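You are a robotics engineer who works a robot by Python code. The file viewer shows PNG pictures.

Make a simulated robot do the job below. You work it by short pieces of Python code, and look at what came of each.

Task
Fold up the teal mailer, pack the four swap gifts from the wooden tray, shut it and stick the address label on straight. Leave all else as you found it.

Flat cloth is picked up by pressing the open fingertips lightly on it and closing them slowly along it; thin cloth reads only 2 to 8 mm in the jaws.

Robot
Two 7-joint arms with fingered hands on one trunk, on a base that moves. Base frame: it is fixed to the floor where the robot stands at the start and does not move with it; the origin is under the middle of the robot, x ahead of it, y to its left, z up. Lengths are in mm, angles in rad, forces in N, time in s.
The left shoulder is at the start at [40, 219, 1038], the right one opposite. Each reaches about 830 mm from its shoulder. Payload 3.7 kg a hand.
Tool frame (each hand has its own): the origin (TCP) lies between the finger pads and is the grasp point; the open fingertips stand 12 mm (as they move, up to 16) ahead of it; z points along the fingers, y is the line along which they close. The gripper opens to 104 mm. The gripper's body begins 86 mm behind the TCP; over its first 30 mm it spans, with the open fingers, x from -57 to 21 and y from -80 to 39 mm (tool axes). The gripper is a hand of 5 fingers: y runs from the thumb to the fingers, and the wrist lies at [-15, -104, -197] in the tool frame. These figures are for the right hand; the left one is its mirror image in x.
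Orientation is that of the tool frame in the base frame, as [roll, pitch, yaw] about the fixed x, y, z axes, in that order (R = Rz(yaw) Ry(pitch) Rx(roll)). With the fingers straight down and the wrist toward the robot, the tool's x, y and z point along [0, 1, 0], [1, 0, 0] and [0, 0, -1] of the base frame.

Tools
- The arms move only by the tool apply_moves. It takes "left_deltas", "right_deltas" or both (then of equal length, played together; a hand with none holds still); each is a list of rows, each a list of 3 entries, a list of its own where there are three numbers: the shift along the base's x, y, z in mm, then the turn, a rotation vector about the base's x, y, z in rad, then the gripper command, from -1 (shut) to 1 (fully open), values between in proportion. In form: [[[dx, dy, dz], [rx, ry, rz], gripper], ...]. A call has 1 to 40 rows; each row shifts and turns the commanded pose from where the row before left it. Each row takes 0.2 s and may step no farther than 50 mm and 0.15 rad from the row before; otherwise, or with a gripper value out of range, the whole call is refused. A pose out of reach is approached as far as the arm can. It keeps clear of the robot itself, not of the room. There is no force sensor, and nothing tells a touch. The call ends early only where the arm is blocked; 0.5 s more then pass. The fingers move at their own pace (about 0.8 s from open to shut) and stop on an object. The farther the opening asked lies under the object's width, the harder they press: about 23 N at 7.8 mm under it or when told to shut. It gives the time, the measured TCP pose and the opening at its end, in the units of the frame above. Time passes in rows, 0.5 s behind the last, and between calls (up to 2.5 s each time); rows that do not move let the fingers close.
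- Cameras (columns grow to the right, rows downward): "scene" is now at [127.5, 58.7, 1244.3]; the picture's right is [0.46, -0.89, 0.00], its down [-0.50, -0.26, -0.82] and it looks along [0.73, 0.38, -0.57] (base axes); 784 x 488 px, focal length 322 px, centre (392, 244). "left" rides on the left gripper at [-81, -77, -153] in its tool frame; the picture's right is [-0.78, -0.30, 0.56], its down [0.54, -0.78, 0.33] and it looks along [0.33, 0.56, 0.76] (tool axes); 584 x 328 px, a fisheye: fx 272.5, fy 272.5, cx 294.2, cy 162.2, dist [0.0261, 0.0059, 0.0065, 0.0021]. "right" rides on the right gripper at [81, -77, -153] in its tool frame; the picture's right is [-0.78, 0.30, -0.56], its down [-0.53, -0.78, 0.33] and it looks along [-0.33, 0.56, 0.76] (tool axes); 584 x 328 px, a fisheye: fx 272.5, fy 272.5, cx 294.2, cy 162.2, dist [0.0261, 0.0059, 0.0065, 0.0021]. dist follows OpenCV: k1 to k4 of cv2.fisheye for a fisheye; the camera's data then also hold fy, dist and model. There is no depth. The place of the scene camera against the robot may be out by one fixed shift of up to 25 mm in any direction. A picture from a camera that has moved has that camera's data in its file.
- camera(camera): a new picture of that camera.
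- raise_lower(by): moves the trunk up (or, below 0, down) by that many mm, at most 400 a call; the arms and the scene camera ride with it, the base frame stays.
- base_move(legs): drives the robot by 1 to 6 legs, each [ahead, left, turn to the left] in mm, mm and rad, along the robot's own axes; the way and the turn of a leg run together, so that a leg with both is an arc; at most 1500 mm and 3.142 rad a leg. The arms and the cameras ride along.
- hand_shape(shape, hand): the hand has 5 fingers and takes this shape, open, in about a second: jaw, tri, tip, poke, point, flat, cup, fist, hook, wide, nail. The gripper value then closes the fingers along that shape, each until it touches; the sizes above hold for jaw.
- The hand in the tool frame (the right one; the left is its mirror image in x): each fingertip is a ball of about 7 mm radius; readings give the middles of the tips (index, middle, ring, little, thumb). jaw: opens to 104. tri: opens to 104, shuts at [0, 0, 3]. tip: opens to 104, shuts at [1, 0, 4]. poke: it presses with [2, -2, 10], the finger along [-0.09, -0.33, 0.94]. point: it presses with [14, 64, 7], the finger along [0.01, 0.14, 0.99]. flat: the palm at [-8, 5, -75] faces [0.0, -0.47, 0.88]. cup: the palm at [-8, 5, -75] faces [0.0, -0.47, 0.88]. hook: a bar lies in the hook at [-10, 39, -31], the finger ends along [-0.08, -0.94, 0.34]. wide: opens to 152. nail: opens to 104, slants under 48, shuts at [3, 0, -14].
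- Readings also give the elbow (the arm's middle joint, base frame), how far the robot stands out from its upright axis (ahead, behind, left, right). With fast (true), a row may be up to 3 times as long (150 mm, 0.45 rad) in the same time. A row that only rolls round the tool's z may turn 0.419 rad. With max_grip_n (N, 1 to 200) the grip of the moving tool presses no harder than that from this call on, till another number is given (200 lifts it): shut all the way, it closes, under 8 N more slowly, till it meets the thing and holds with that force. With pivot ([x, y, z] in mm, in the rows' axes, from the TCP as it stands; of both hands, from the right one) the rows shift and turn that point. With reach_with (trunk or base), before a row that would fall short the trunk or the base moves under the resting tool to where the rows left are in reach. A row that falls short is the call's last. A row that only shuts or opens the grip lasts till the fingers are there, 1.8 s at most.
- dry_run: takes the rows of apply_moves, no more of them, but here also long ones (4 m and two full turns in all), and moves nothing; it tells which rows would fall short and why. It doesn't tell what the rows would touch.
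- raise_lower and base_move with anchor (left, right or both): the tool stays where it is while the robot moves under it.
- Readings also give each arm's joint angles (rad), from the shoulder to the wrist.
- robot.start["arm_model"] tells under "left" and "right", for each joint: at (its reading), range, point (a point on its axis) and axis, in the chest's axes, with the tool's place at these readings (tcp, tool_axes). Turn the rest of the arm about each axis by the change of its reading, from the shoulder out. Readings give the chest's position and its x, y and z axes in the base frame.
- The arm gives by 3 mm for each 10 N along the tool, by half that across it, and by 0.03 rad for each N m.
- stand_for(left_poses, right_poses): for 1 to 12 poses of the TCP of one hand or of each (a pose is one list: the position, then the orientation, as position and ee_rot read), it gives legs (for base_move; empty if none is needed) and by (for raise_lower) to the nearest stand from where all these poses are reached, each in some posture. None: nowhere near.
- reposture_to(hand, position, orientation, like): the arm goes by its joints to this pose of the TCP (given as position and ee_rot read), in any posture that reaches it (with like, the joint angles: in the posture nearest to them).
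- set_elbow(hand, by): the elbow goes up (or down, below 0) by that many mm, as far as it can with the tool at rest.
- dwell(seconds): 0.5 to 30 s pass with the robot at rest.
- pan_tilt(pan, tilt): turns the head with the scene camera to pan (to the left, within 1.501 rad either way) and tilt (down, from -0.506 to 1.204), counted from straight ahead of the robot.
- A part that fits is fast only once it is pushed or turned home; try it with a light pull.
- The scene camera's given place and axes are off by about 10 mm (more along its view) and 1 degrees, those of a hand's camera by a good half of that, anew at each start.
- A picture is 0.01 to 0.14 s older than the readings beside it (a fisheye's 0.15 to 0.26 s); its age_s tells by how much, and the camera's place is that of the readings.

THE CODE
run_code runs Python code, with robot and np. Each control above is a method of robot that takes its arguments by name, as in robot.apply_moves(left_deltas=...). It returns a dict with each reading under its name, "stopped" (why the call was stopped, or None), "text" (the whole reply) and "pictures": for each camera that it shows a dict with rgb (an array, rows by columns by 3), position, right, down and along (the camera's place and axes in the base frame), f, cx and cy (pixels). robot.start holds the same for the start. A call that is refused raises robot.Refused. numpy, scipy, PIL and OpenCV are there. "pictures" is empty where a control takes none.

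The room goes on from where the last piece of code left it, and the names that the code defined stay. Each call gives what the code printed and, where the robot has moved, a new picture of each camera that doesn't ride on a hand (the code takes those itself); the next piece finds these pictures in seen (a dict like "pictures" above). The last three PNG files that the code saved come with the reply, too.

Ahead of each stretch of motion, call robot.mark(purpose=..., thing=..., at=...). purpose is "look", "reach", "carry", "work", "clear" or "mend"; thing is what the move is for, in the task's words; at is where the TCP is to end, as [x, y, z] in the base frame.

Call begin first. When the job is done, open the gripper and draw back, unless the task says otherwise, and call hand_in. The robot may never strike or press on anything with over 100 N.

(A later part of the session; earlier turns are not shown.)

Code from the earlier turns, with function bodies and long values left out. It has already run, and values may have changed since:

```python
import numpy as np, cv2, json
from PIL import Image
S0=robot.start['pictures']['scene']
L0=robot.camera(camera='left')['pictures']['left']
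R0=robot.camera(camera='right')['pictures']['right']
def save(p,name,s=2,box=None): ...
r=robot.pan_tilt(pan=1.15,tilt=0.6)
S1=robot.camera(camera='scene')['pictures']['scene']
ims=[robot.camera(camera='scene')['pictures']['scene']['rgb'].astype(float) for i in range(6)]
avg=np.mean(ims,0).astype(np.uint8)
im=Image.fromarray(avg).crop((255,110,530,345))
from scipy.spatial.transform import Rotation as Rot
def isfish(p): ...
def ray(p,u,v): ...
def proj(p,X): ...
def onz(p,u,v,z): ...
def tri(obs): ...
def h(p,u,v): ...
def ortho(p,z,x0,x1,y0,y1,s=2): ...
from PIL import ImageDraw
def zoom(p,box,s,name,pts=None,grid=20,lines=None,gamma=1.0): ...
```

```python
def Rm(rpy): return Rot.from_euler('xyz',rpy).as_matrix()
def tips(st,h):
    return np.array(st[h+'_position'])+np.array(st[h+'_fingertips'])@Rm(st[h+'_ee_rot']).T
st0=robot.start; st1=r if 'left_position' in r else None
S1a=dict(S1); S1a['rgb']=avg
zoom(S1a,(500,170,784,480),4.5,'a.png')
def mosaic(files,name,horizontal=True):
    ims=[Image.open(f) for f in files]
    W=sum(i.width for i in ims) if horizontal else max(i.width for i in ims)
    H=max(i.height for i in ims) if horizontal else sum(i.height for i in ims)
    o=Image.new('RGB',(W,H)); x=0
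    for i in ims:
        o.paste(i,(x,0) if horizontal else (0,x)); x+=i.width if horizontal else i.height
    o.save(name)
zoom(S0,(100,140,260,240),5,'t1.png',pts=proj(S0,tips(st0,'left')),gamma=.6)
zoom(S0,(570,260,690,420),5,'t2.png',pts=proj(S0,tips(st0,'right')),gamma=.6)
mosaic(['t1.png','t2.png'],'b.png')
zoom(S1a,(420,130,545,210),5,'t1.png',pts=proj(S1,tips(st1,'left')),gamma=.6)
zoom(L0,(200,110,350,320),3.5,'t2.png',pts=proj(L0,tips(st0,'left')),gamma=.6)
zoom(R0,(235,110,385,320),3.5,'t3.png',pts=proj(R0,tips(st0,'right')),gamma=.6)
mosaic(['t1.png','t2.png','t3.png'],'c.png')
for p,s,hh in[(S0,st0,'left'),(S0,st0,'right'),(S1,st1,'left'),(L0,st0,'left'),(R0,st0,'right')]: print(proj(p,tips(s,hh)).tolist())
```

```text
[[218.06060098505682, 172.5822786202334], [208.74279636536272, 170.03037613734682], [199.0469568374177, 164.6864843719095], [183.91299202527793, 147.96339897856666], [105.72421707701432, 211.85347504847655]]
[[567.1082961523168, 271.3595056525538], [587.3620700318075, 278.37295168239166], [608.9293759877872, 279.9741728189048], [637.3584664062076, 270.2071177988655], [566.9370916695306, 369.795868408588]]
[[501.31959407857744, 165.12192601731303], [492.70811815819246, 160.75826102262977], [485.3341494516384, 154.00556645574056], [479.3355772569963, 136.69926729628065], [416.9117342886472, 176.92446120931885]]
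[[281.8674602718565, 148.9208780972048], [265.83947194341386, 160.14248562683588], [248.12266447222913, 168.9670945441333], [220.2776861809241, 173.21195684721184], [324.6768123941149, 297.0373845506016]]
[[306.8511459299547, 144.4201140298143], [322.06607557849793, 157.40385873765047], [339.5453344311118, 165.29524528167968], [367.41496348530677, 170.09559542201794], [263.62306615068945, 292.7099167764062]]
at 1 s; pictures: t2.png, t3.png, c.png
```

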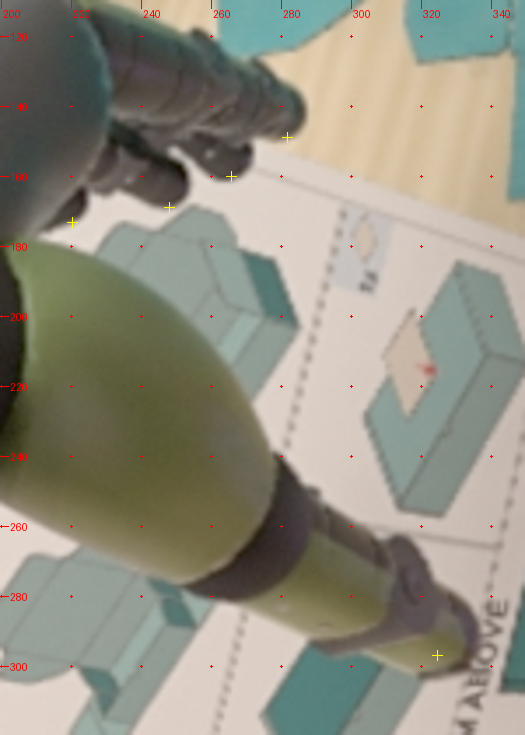

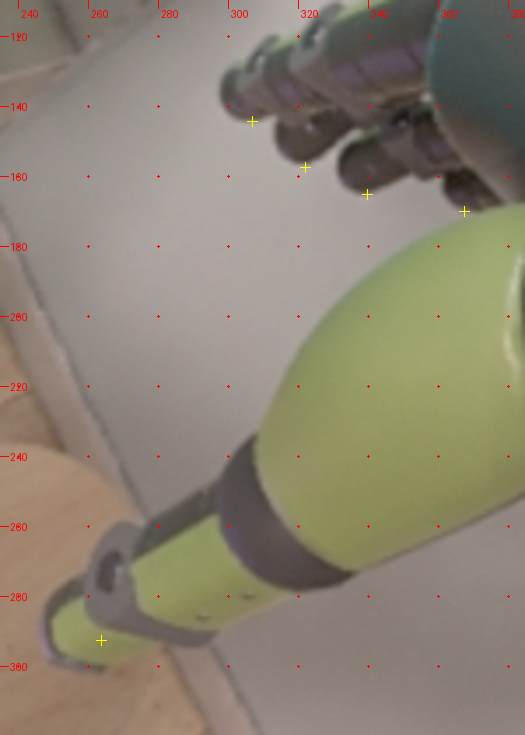

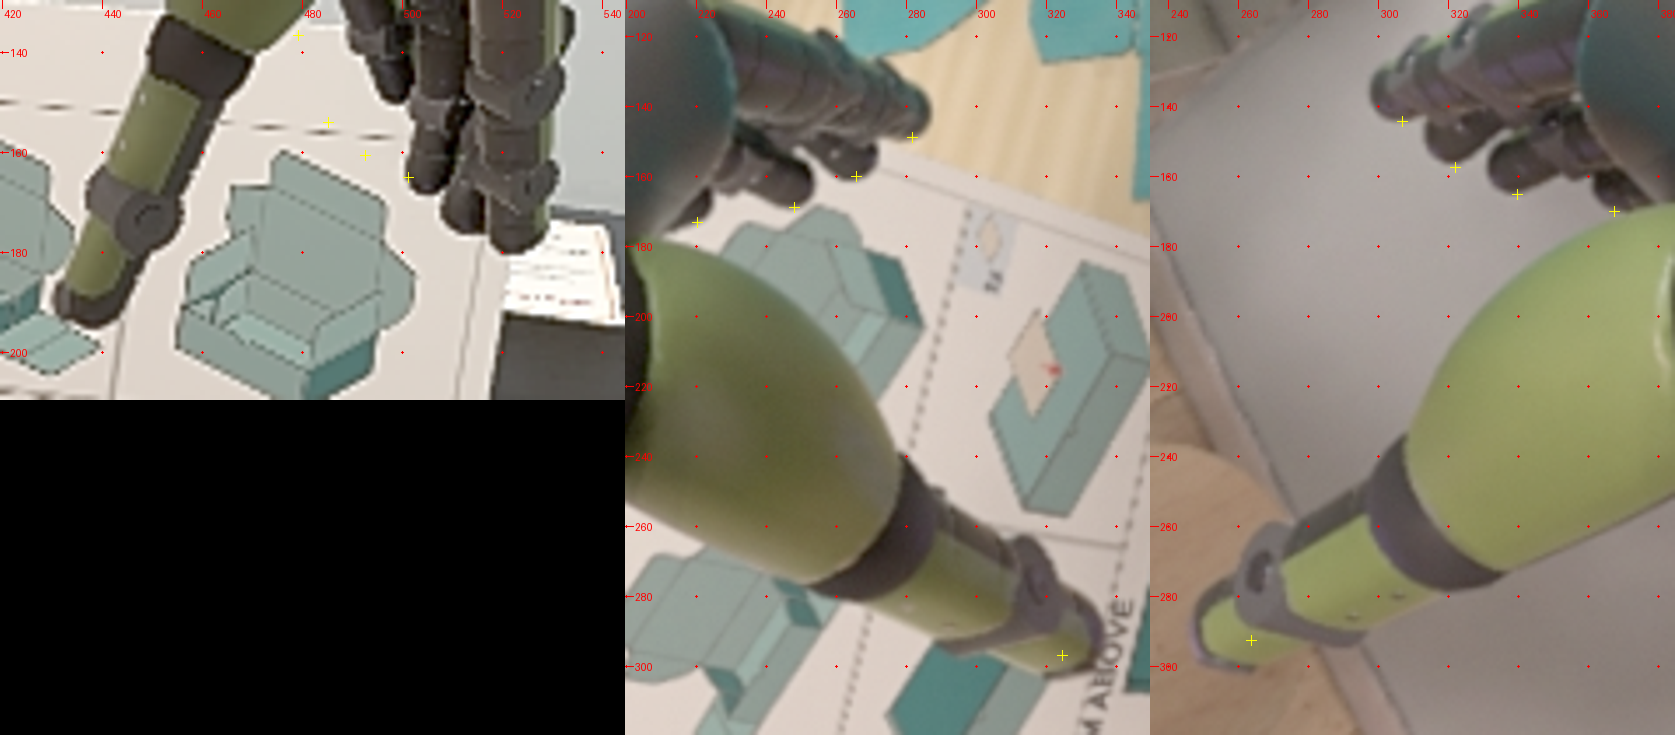

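View /workdir/runs/start0/a.png

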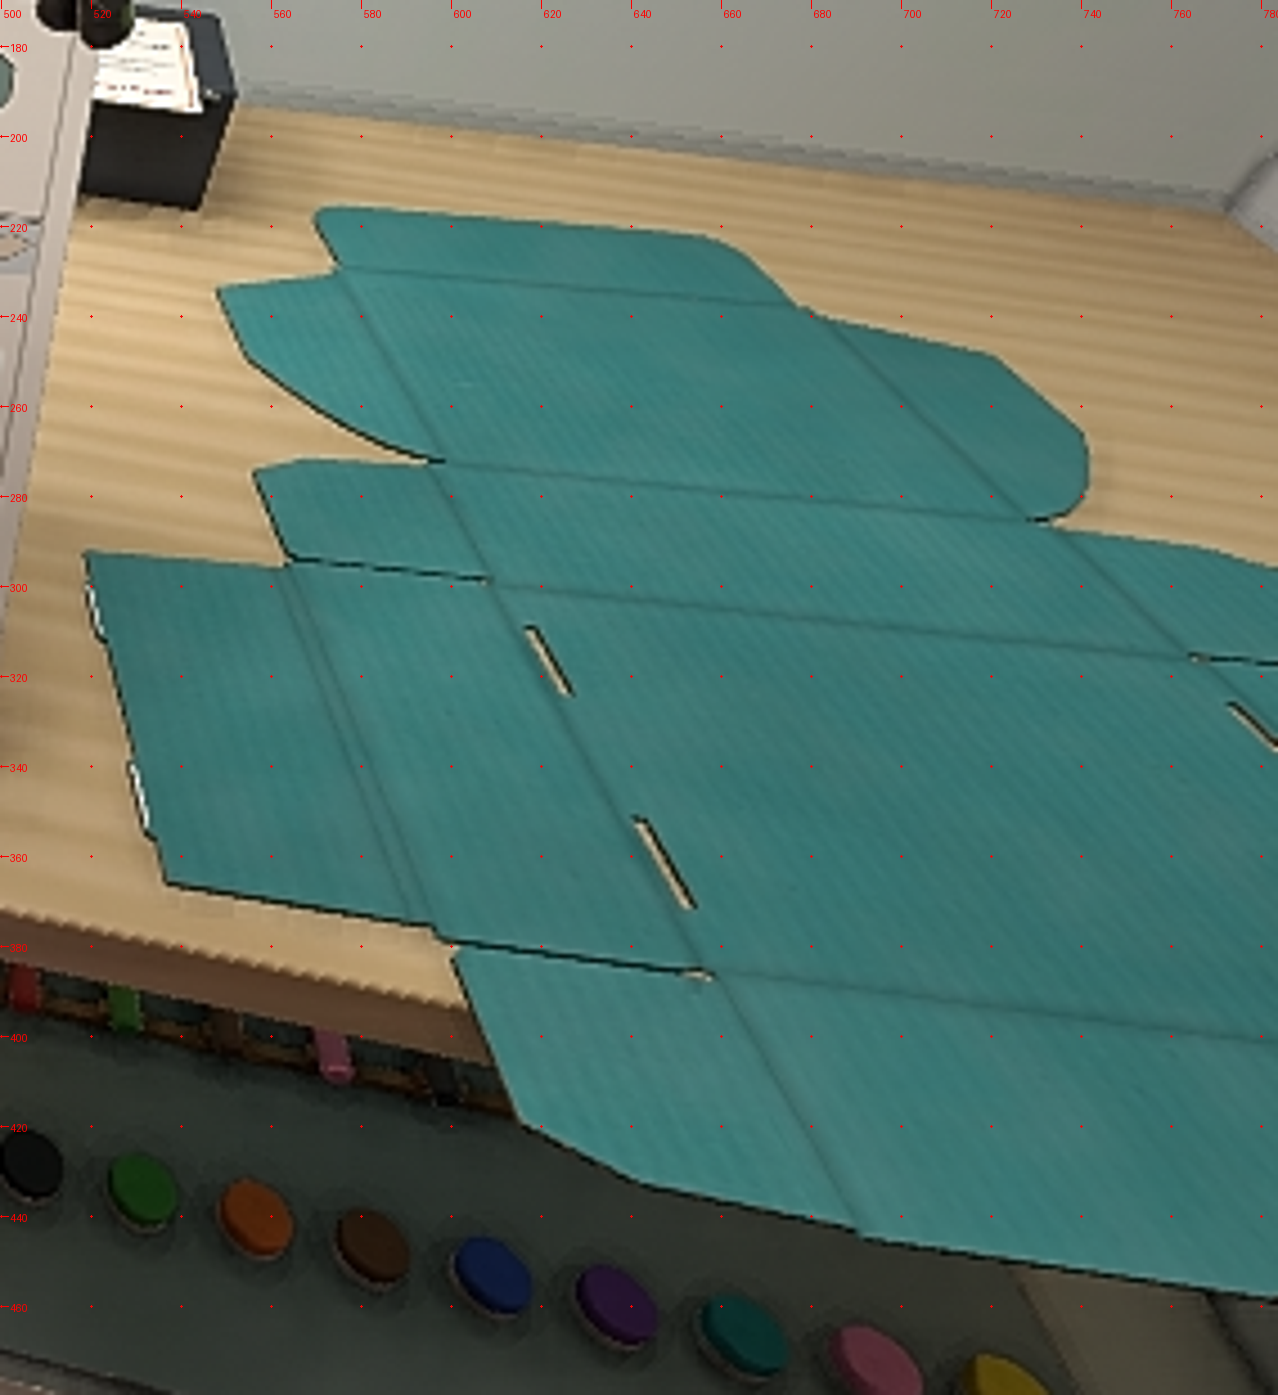

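View /workdir/runs/start0/b.png

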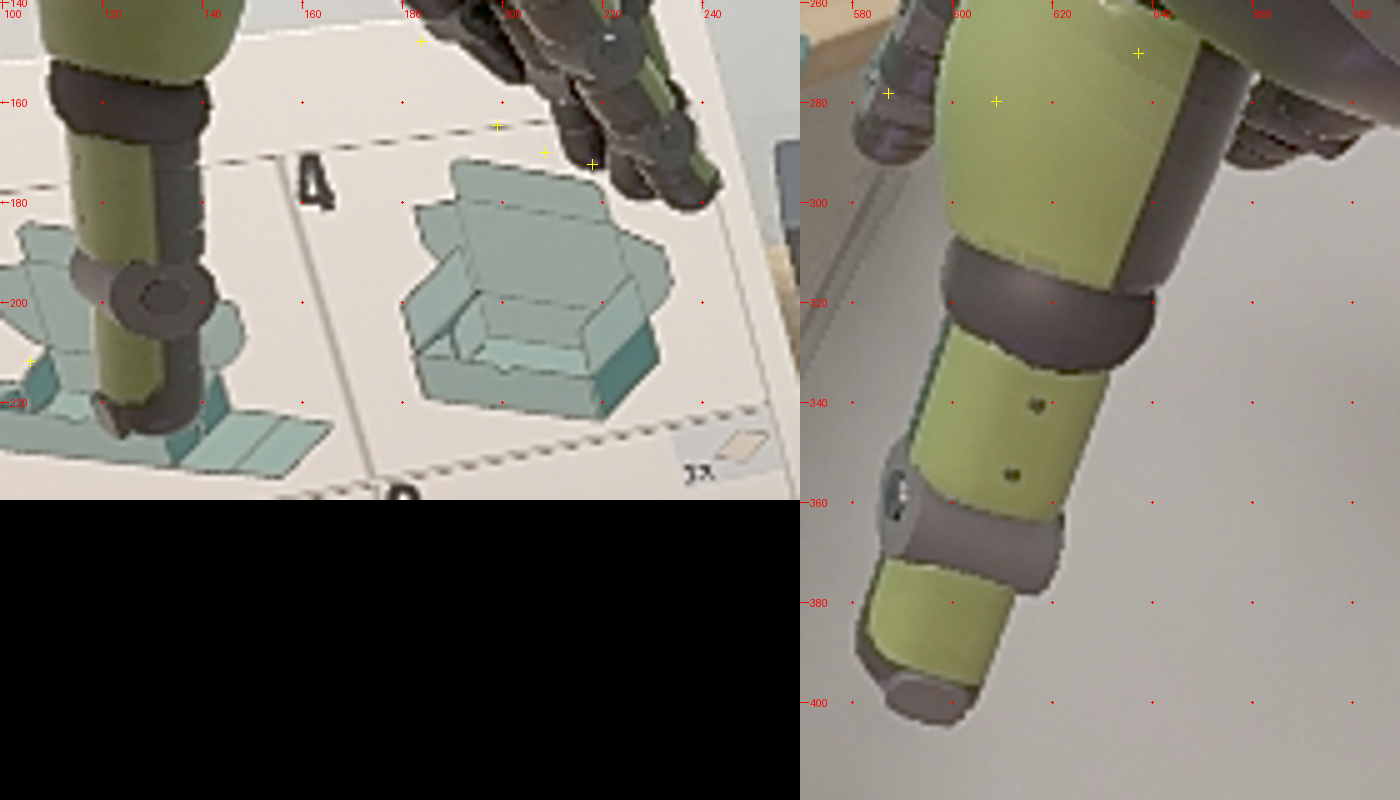

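```python
from scipy.optimize import least_squares
def Z(box,s): return lambda x,y:((x+.5)/s-.5+box[0],(y+.5)/s-.5+box[1])
zS0=Z((290,170),5); zL=Z((230,0),6); zR=Z((0,0),4.5); zS1=Z((500,170),4.5)
F={'A':((66,567),(692,1003),(43,109),(84,551)),'B':((219,861),(1234,989),(108,490),(166,881)),
'C':((491,480),(832,509),(512,81),(549,660)),'D':((608,614),(1103,466),(577,260),(664,861)),
'E':((945,319),(842,22),(1042,29),None),'F':((1087,421),None,(1126,170),None),'G':((1398,355),None,(1393,202),None),
'H':((552,906),(1462,678),(425,584),(520,1121)),'I':((797,847),(1483,430),(690,548),(862,1236)),'J':((1322,578),None,(1253,378),None),
'K':((135,243),None,None,(216,289)),'M':((738,91),(361,98),None,(995,356)),'N':((209,414),(535,769),None,(253,471)),
'O':((243,182),(180,620),None,(338,266)),'P':((603,94),(277,222),None,(797,305)),'Q':((372,337),(517,557),None,(445,461)),'R':((782,212),(584,105),None,(1028,520))}
for p,c,hd in[(S0,'scene',0),(S1,'scene',0),(L0,'left',0),(R0,'right',0)]: p['cam']=c; p['heading']=-0.004
obs=[]
for k,v in F.items():
    for p,z,xy in zip((S0,L0,R0,S1),(zS0,zL,zR,zS1),v):
        if xy: obs.append((k,p,np.array(z(*xy))))
tipobs=[]
def addtips(p,st,hh,d):
    T=tips(st,hh)
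    for i,uv in d.items(): tipobs.append((T[i],p,np.array(uv,float),1.0 if i<4 else 2.5))
addtips(S0,st0,'left',{0:(237,176),1:(226.5,174),2:(216.5,168),3:(201,151),4:(129,218)})
addtips(S0,st0,'right',{0:(588,285),4:(595,392)})
addtips(S1,st1,'left',{0:(522.5,174.5),1:(512.5,170.5),2:(505.5,163.5),3:(499,145),4:(438.5,187.5)})
addtips(L0,st0,'left',{0:(279.5,141.5),1:(264,153),2:(245.5,161),4:(325,292)})
addtips(R0,st0,'right',{0:(305.5,136.5),1:(321.5,148),2:(339.5,157),4:(258,289)})
def corr(p,c):
    o={'scene':0,'left':9,'right':15}[p['cam']]
    A=np.stack([p['right'],p['down'],p['along']],1).astype(float)
    U,_,Vt=np.linalg.svd(A); A=U@Vt
    q=dict(p); B=A@Rot.from_rotvec(c[o:o+3]).as_matrix()
    q['position']=np.array(p['position'])+A@c[o+3:o+6]
    if o==0: q['position']=q['position']+Rot.from_euler('z',p['heading']).apply(c[6:9])
    q['right'],q['down'],q['along']=B.T
    return q
sig=np.array([.012]*3+[7,7,12]+[12]*3+([.007]*3+[4,4,7])*2)
keys=list(F)
def res(x):
    c=x[:21]; zt=x[21]; P={k:np.array([x[22+2*i],x[23+2*i],zt]) for i,k in enumerate(keys)}
    C={id(p):corr(p,c) for p in(S0,S1,L0,R0)}
    o=[c/sig]
    for k,p,uv in obs: o.append((proj(C[id(p)],P[k])-uv)/.4)
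    for X,p,uv,s in tipobs: o.append((proj(C[id(p)],X)-uv)/s)
    return np.concatenate(o)
x0=np.concatenate([np.zeros(21),[850]]+[onz(S0,*zS0(*F[k][0]),850)[:2] for k in keys])
sol=least_squares(res,x0,x_scale='jac'); x=sol.x
cov=np.linalg.inv(sol.jac.T@sol.jac); sd=np.sqrt(np.diag(cov))
np.set_printoptions(precision=3); print(x[:22],sd[:24],sol.cost); np.set_printoptions(precision=1)
print(res(x)[21:])
CAL=x[:21].copy(); ZT=x[21]
PT={k:np.array([x[22+2*i],x[23+2*i]]) for i,k in enumerate(keys)}; print(PT)
```

```text
[ -0.018  -0.002  -0.016 -10.844  -7.688  11.221  -8.329   6.531  12.275  -0.007   0.005  -0.003   0.362   4.188   3.052  -0.006   0.009  -0.016  -0.567
   5.614   7.585 849.98 ] [0.002 0.002 0.002 1.097 5.455 3.827 1.125 1.398 6.634 0.002 0.004 0.002 0.952 0.75  1.266 0.003 0.003 0.002 0.798 0.839 1.316 1.923 1.759 1.491] 33.11480091642127
[ 0.1 -0.3 -0.7  0.2 -0.   1.   0.4 -0.  -1.1  0.5  0.3 -1.4 -0.3 -0.1  0.1 -0.2 -0.3  0.6 -0.3 -0.2  0.6 -0.  -0.3  0.1  0.1  0.6 -0.3  0.4  0.5 -0.4 -0.2
  0.3  0.4  0.4 -0.8  0.4  0.   0.5  0.3 -0.  -0.3 -0.1  0.4  0.4 -0.3 -0.6  0.1  0.2 -0.3  0.1  0.6 -0.2 -0.5  0.3 -0.2 -1.5  1.3 -0.3 -1.7  0.4  1.  -0.2
 -0.7  0.4  0.8 -0.   0.6  0.3 -0.4 -0.4 -0.2 -0.9  0.8 -0.2 -0.2 -0.1  0.3 -0.2  0.2  0.  -0.3 -0.2  0.7  0.5 -1.1  0.6  0.1  0.8  0.1 -0.7  1.  -0.5 -0.5
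 -0.4  0.1 -0.6  0.1 -0.4 -0.5  0.5  0.4  0.4 -0.   0.8  0.3 -0.5 -0.9  0.7 -0.1 -0.2  0.   0.1  0.7  0.2 -0.4  0.   0.5 -0.2 -0.3 -1.1 -0.2  0.9  0.5 -0.2
 -0.3 -0.6  0.5  0.1 -0.4  0.   0.5  0.1 -0.2  0.1  0.3  1.1 -0.7 -0.2  0.5 -1.4 -0.   1.  -0.1  0.6  0.3 -0.4]
{'A': array([440.6, 430.8]), 'B': array([360.9, 302.6]), 'C': array([560.5, 318. ]), 'D': array([515. , 244.6]), 'E': array([764.3, 192.2]), 'F': array([718. , 118.3]), 'G': array([835.9,   6.5]), 'H': array([395.9, 206.2]), 'I': array([452.6, 150.4]), 'J': array([661.5,  20.9]), 'K': array([635.2, 555.8]), 'M': array([942.6, 365.5]), 'N': array([542. , 441.6]), 'O': array([710.5, 546.1]), 'P': array([899.6, 431.1]), 'Q': array([624.2, 413.5]), 'R': array([819.9, 292. ])}
at 1 s; pictures: none, as the robot has not moved
```

```python
d1=PT['C']-PT['D']+PT['E']-PT['F']; d2=PT['B']-PT['G']
print(np.degrees(np.arctan2(d1[1],d1[0])),np.degrees(np.arctan2(d2[1],d2[0]))-90)
TH=np.arctan2(d2[1],d2[0])-np.pi/2
RD=Rot.from_euler('z',TH).as_matrix()
print(TH)
W2D=lambda X: np.asarray(X,float)@RD
D2W=lambda X: np.asarray(X,float)@RD.T
for k in keys: print(k,W2D([*PT[k],0])[:2],end='; ')
def C(p): return corr(p,CAL)
def ortho(p,z,x0,x1,y0,y1,s=2,name=None,grid=50,pts=None):
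    p=C(p)
    xs=x1-np.arange(int((x1-x0)*s))/s; ys=y1-np.arange(int((y1-y0)*s))/s
    Y,X=np.meshgrid(ys,xs); P=D2W(np.stack([X,Y,np.full_like(X,z)],-1).reshape(-1,3))
    uv=proj(p,P); uv[((P-p['position'])@p['along'])<0]=-10
    uv=uv.reshape(X.shape+(2,)).astype(np.float32)
    im=Image.fromarray(cv2.remap(p['rgb'],uv[...,0],uv[...,1],cv2.INTER_CUBIC))
    d=ImageDraw.Draw(im)
    if grid:
      for gx in range(-(-int(x0)//grid)*grid,int(x1)+1,grid):
        d.text((2,(x1-gx)*s-5),str(gx),fill=(255,0,0))
        for gy in range(-(-int(y0)//grid)*grid,int(y1)+1,grid):
            a,b=(y1-gy)*s,(x1-gx)*s; d.line([(a-3,b),(a+3,b)],fill=(255,0,0)); d.line([(a,b-3),(a,b+3)],fill=(255,0,0))
      for gy in range(-(-int(y0)//grid)*grid,int(y1)+1,grid): d.text(((y1-gy)*s-8,2),str(gy),fill=(255,0,0))
    if pts is not None:
        for q in pts:
            a,b=(y1-q[1])*s,(x1-q[0])*s; d.ellipse([a-3,b-3,a+3,b+3],outline=(255,255,0))
    if name: im.save(name)
    return im
ortho(S0,850,330,1100,-850,50,1.7,'a.png')
ortho(S1a|{'cam':'scene','heading':0},850,330,1100,-750,900,0.95,'b.png')
```

```text
58.07182688558969 58.06045534289035
1.01334611094057
A [ 598.7 -146. ]; B [ 447.7 -146.1]; C [ 566.3 -307.4]; D [ 480.  -307.7]; E [ 567.4 -546.9]; F [ 480.2 -546.7]; G [ 447.7 -705.9]; H [ 384.5 -226.9]; I [ 367.  -304.5]; J [ 367.7 -550.3]; K [ 807.7 -245. ]; M [ 808.8 -606.5]; N [ 661.5 -226.3]; O [ 839.3 -314. ]; P [ 841.7 -535.3]; Q [ 681.1 -310.9]; R [ 681.6 -541.3];
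at 1 s; pictures: a.png, b.png
```

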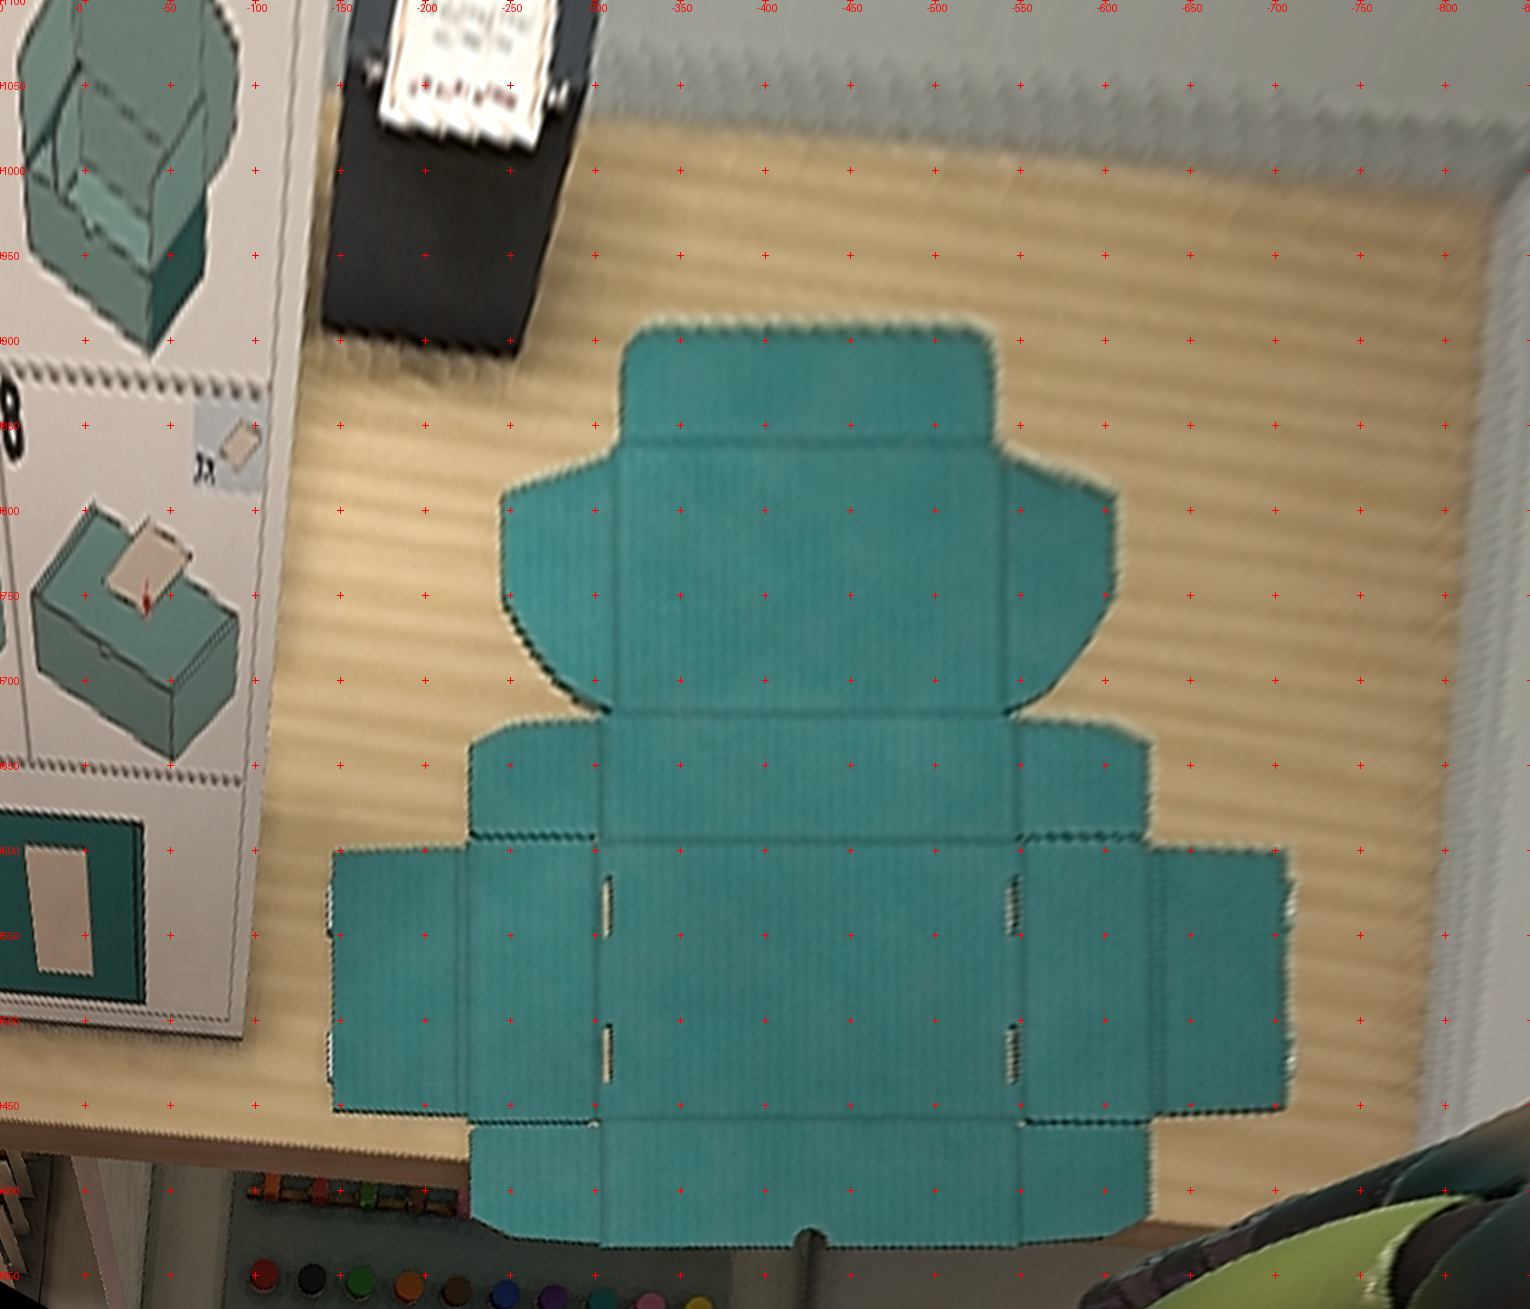

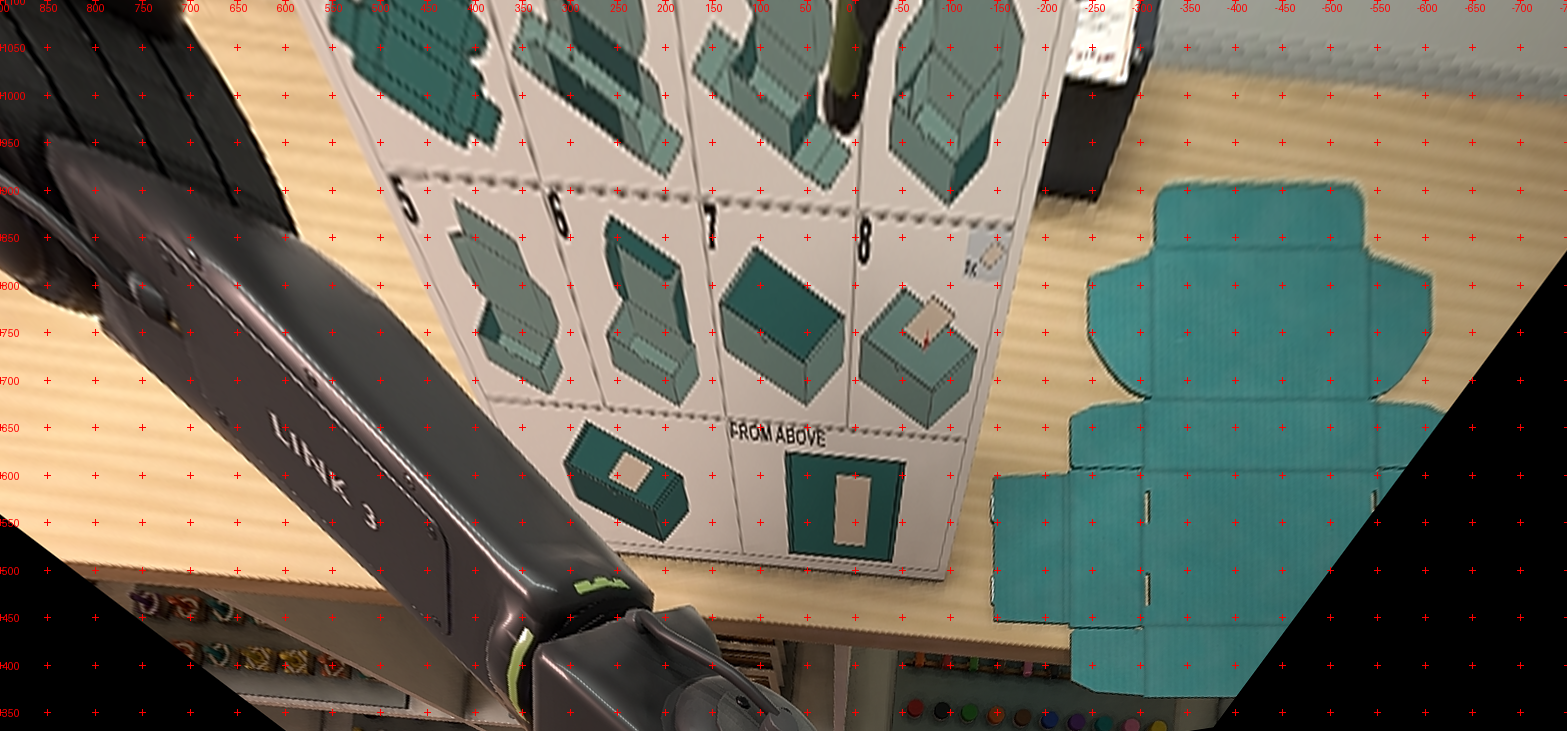

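```python
a=ortho(R0,0,-500,900,-1000,400,0.55,grid=100); b=ortho(L0,0,-500,900,-1000,400,0.55,grid=100)
a.save('t1.png'); b.save('t2.png'); mosaic(['t1.png','t2.png'],'a.png')
import os; os.remove('t1.png'); os.remove('t2.png')
cL,cR=C(L0),C(R0)
for z in (400,450,500):
    print(z,[W2D(onz(cR,u/2,v/2,z))[:2] for u,v in[(385,580),(420,500),(480,473),(540,500),(592,630)]],[W2D(onz(cL,u/2,v/2,z))[:2] for u,v in[(1085,210),(1100,265),(1150,305),(1110,165),(1160,143)]])
X,e=tri([(C(S0),239.5,137),(C(S1),521,139)]); print('card top right',W2D(X),e)
```

```text
400 [array([  50.7, -314.4]), array([ 120.4, -423.8]), array([ 104.9, -530.9]), array([  11.4, -598. ]), array([-231., -549.])] [array([ 119.4, -485.3]), array([ 113.4, -389.1]), array([  42.7, -321.6]), array([  54.9, -566.6]), array([ -48.6, -603.9])]
450 [array([  61.7, -306.7]), array([ 127. , -409.3]), array([ 112.4, -509.7]), array([  24.8, -572.5]), array([-202.3, -526.7])] [array([ 136.3, -457.1]), array([ 130.7, -366.6]), array([  64.1, -303.1]), array([  75.6, -533.6]), array([ -21.7, -568.7])]
500 [array([  72.6, -299.1]), array([ 133.6, -394.8]), array([ 120. , -488.4]), array([  38.3, -547.1]), array([-173.7, -504.3])] [array([ 153.3, -429. ]), array([ 148. , -344.2]), array([  85.6, -284.6]), array([  96.4, -500.7]), array([   5.1, -533.6])]
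card top right [ 709.8 -112.4 1090.6] [array([0.2, 0.8]), array([ 0.2, -0.7])]
at 1 s; pictures: a.png
```

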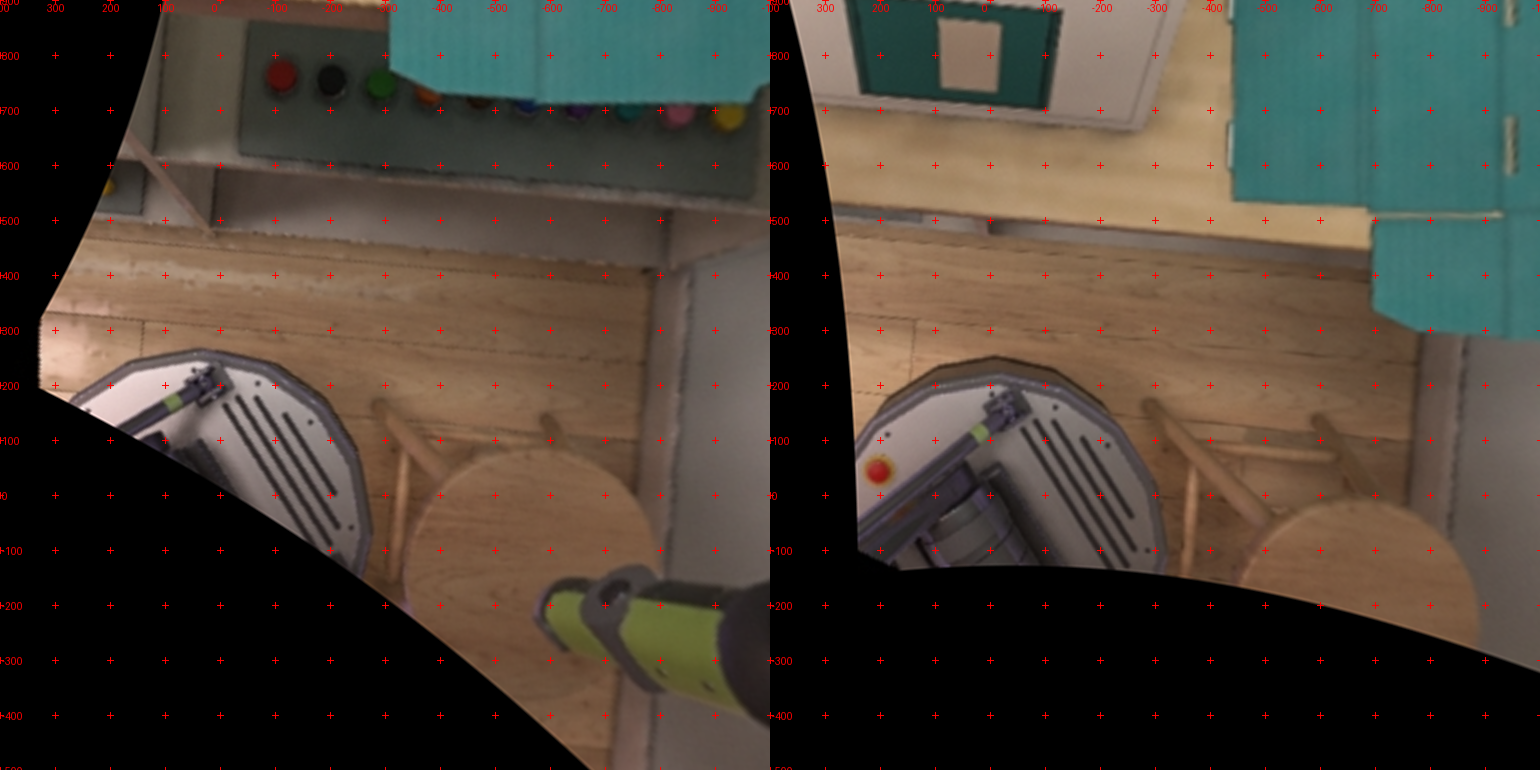

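```python
LAST={}
def upd(r):
    if 'left_position' in r: LAST.clear(); LAST.update({k:v for k,v in r.items() if k not in('pictures',)})
    return r
upd(r)
def pic(c,n=1):
    ims=[]
    for i in range(n):
        q=robot.camera(camera=c)['pictures'][c]; ims.append(q['rgb'].astype(np.float32))
    q=dict(q); q['rgb']=np.clip(np.mean(ims,0)+.5,0,255).astype(np.uint8); q['cam']=c; q['heading']=LAST['robot x, y, heading'][2]; q['st']=dict(LAST)
    return q
robot.mark(purpose='look',thing='wooden tray',at=[297,420,1100])
upd(robot.pan_tilt(pan=1.5,tilt=0.3)); S2=pic('scene'); save(S2,'a.png',1.6)
```

```text
at 3 s; pictures: scene, a.png
```

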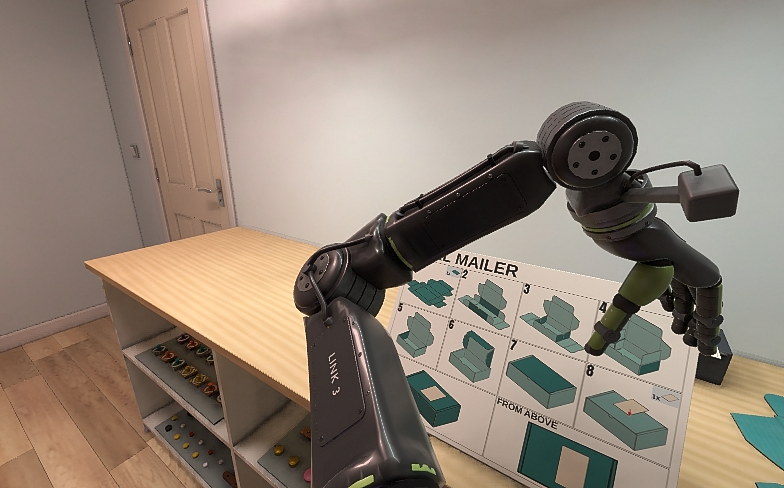

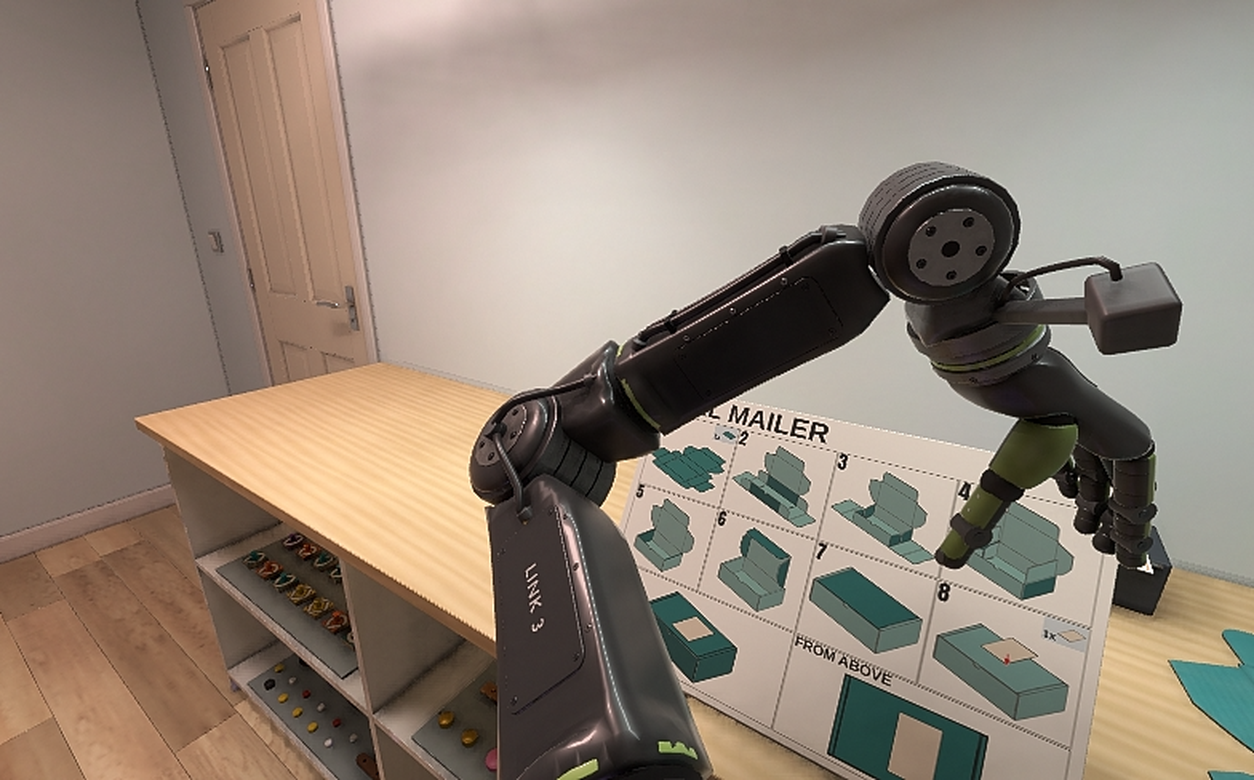

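```python
robot.mark(purpose='look',thing='wooden tray',at=[297,420,1100])
upd(robot.pan_tilt(pan=-1.5,tilt=0.5)); S3=pic('scene'); save(S3,'a.png',1.6)
```

```text
at 6 s; pictures: scene, a.png
```

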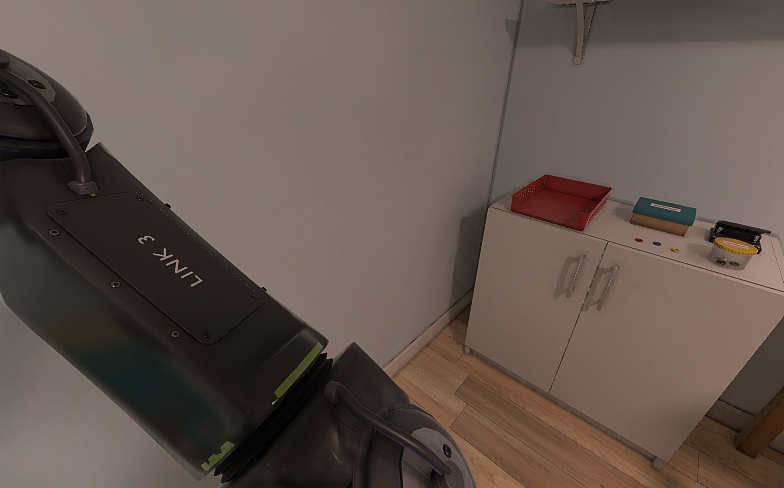

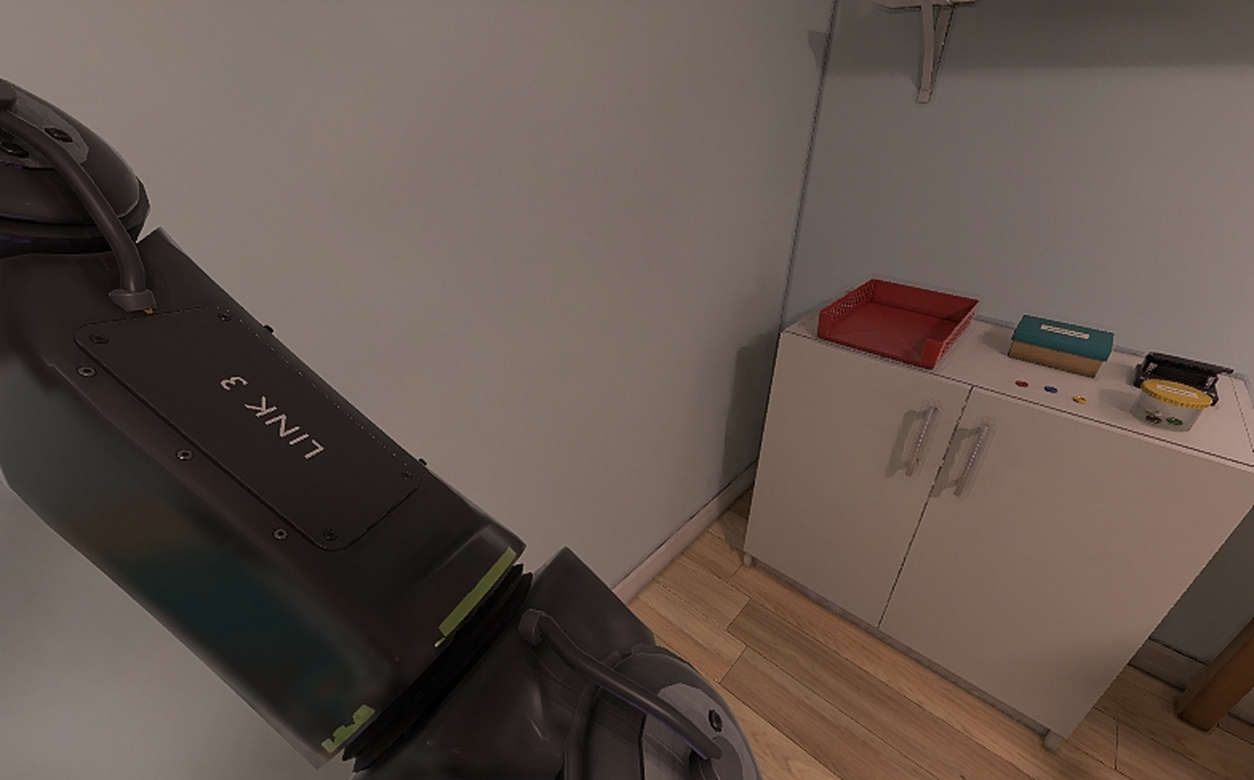

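```python
robot.mark(purpose='look',thing='wooden tray',at=[497,131,1100])
r=upd(robot.base_move(legs=[[0,0,-0.7]])); print(r['stopped'],r['robot x, y, heading'],r['stands out'])
S4=pic('scene',3); save(S4,'a.png',2)
```

```text
None [1.6, -1.2, -0.69] [435.0, 410.0, 592.0, 349.0]
at 8 s; pictures: scene, a.png
```

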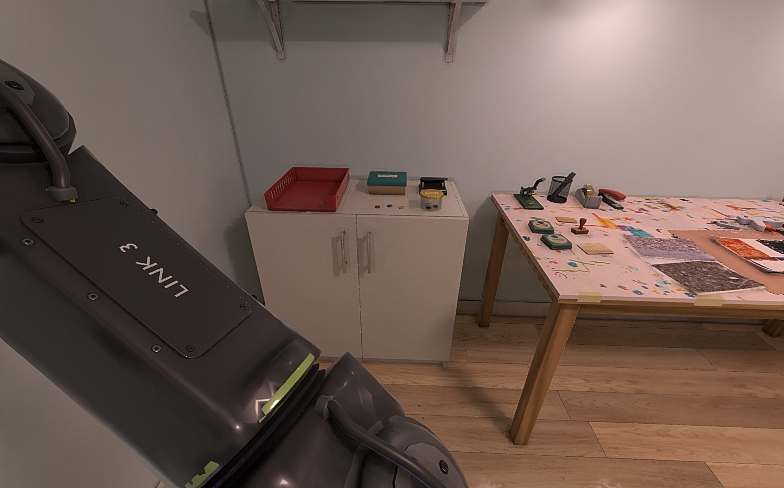

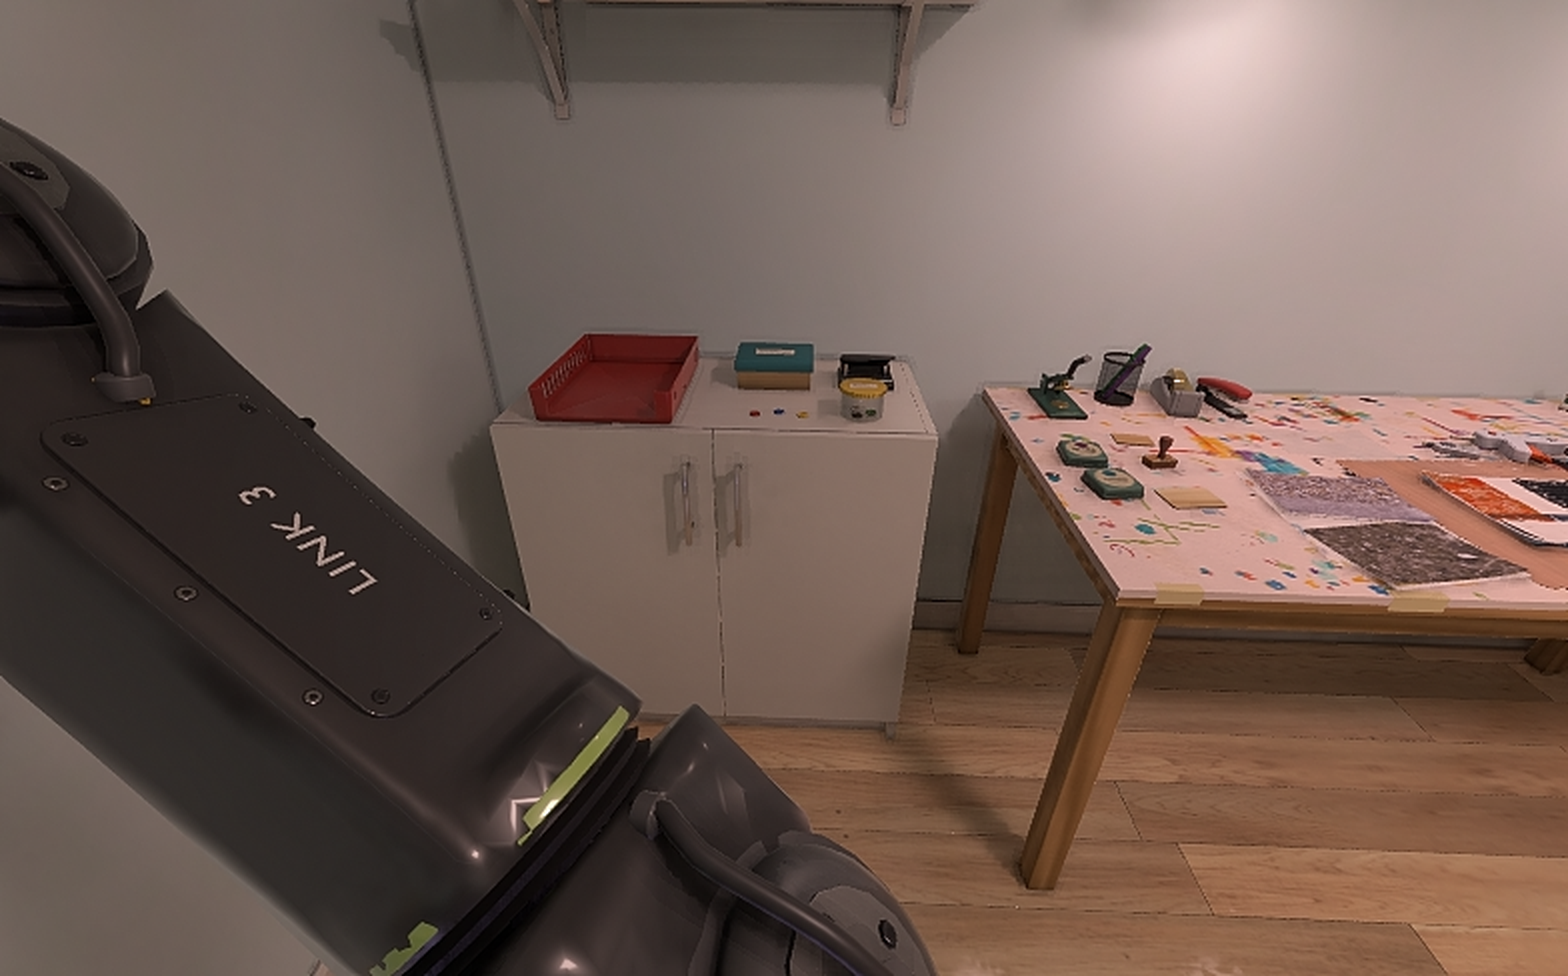

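```python
L1=pic('left',2); R1=pic('right',2)
Image.fromarray(np.vstack([L1['rgb'],R1['rgb']])).resize((876,984),Image.LANCZOS).save('a.png')
c=C(S4)
for n,u,v,z in[('leg',1040,885,0),('legback',968,652,0),('legback2',1545,672,0),('cab',890,735,0),('tcorner',1118,597,740),('tfront',1565,607,740)]: print(n,W2D(onz(c,u/2,v/2,z)))
c=C(S2)
for n,u,v,z in[('desk FL',84,262,848),('desk BL',238,227,848),('front',240,356,848),('front',300,396,848),('back',310,245,848),('cabfoot',146,432,0),('skirt',0,352,0),('skirt',105,316,0)]: print(n,W2D(onz(c,u,v,z)))
print(W2D(L1['position']))
```

```text
leg [-808.5  535.1   -0. ]
legback [-1436.6   587.8     0. ]
legback2 [-1295.8  2143.      0. ]
cab [-1169.    314.9     0. ]
tcorner [-768.8  464.6  740. ]
tfront [-726.2 1039.3  740. ]
desk FL [ 576.4 1582.4  848. ]
desk BL [1180.3 1526.4  848. ]
front [498.3 629.  848. ]
front [476.1 437.  848. ]
back [1146.1 1011.8  848. ]
cabfoot [ 610.3 1583.2    0. ]
skirt [ 483.  2991.6    0. ]
skirt [ 997.6 2944.6    0. ]
[ 306.3 -266.8 1251.6]
at 8 s; pictures: a.png
```

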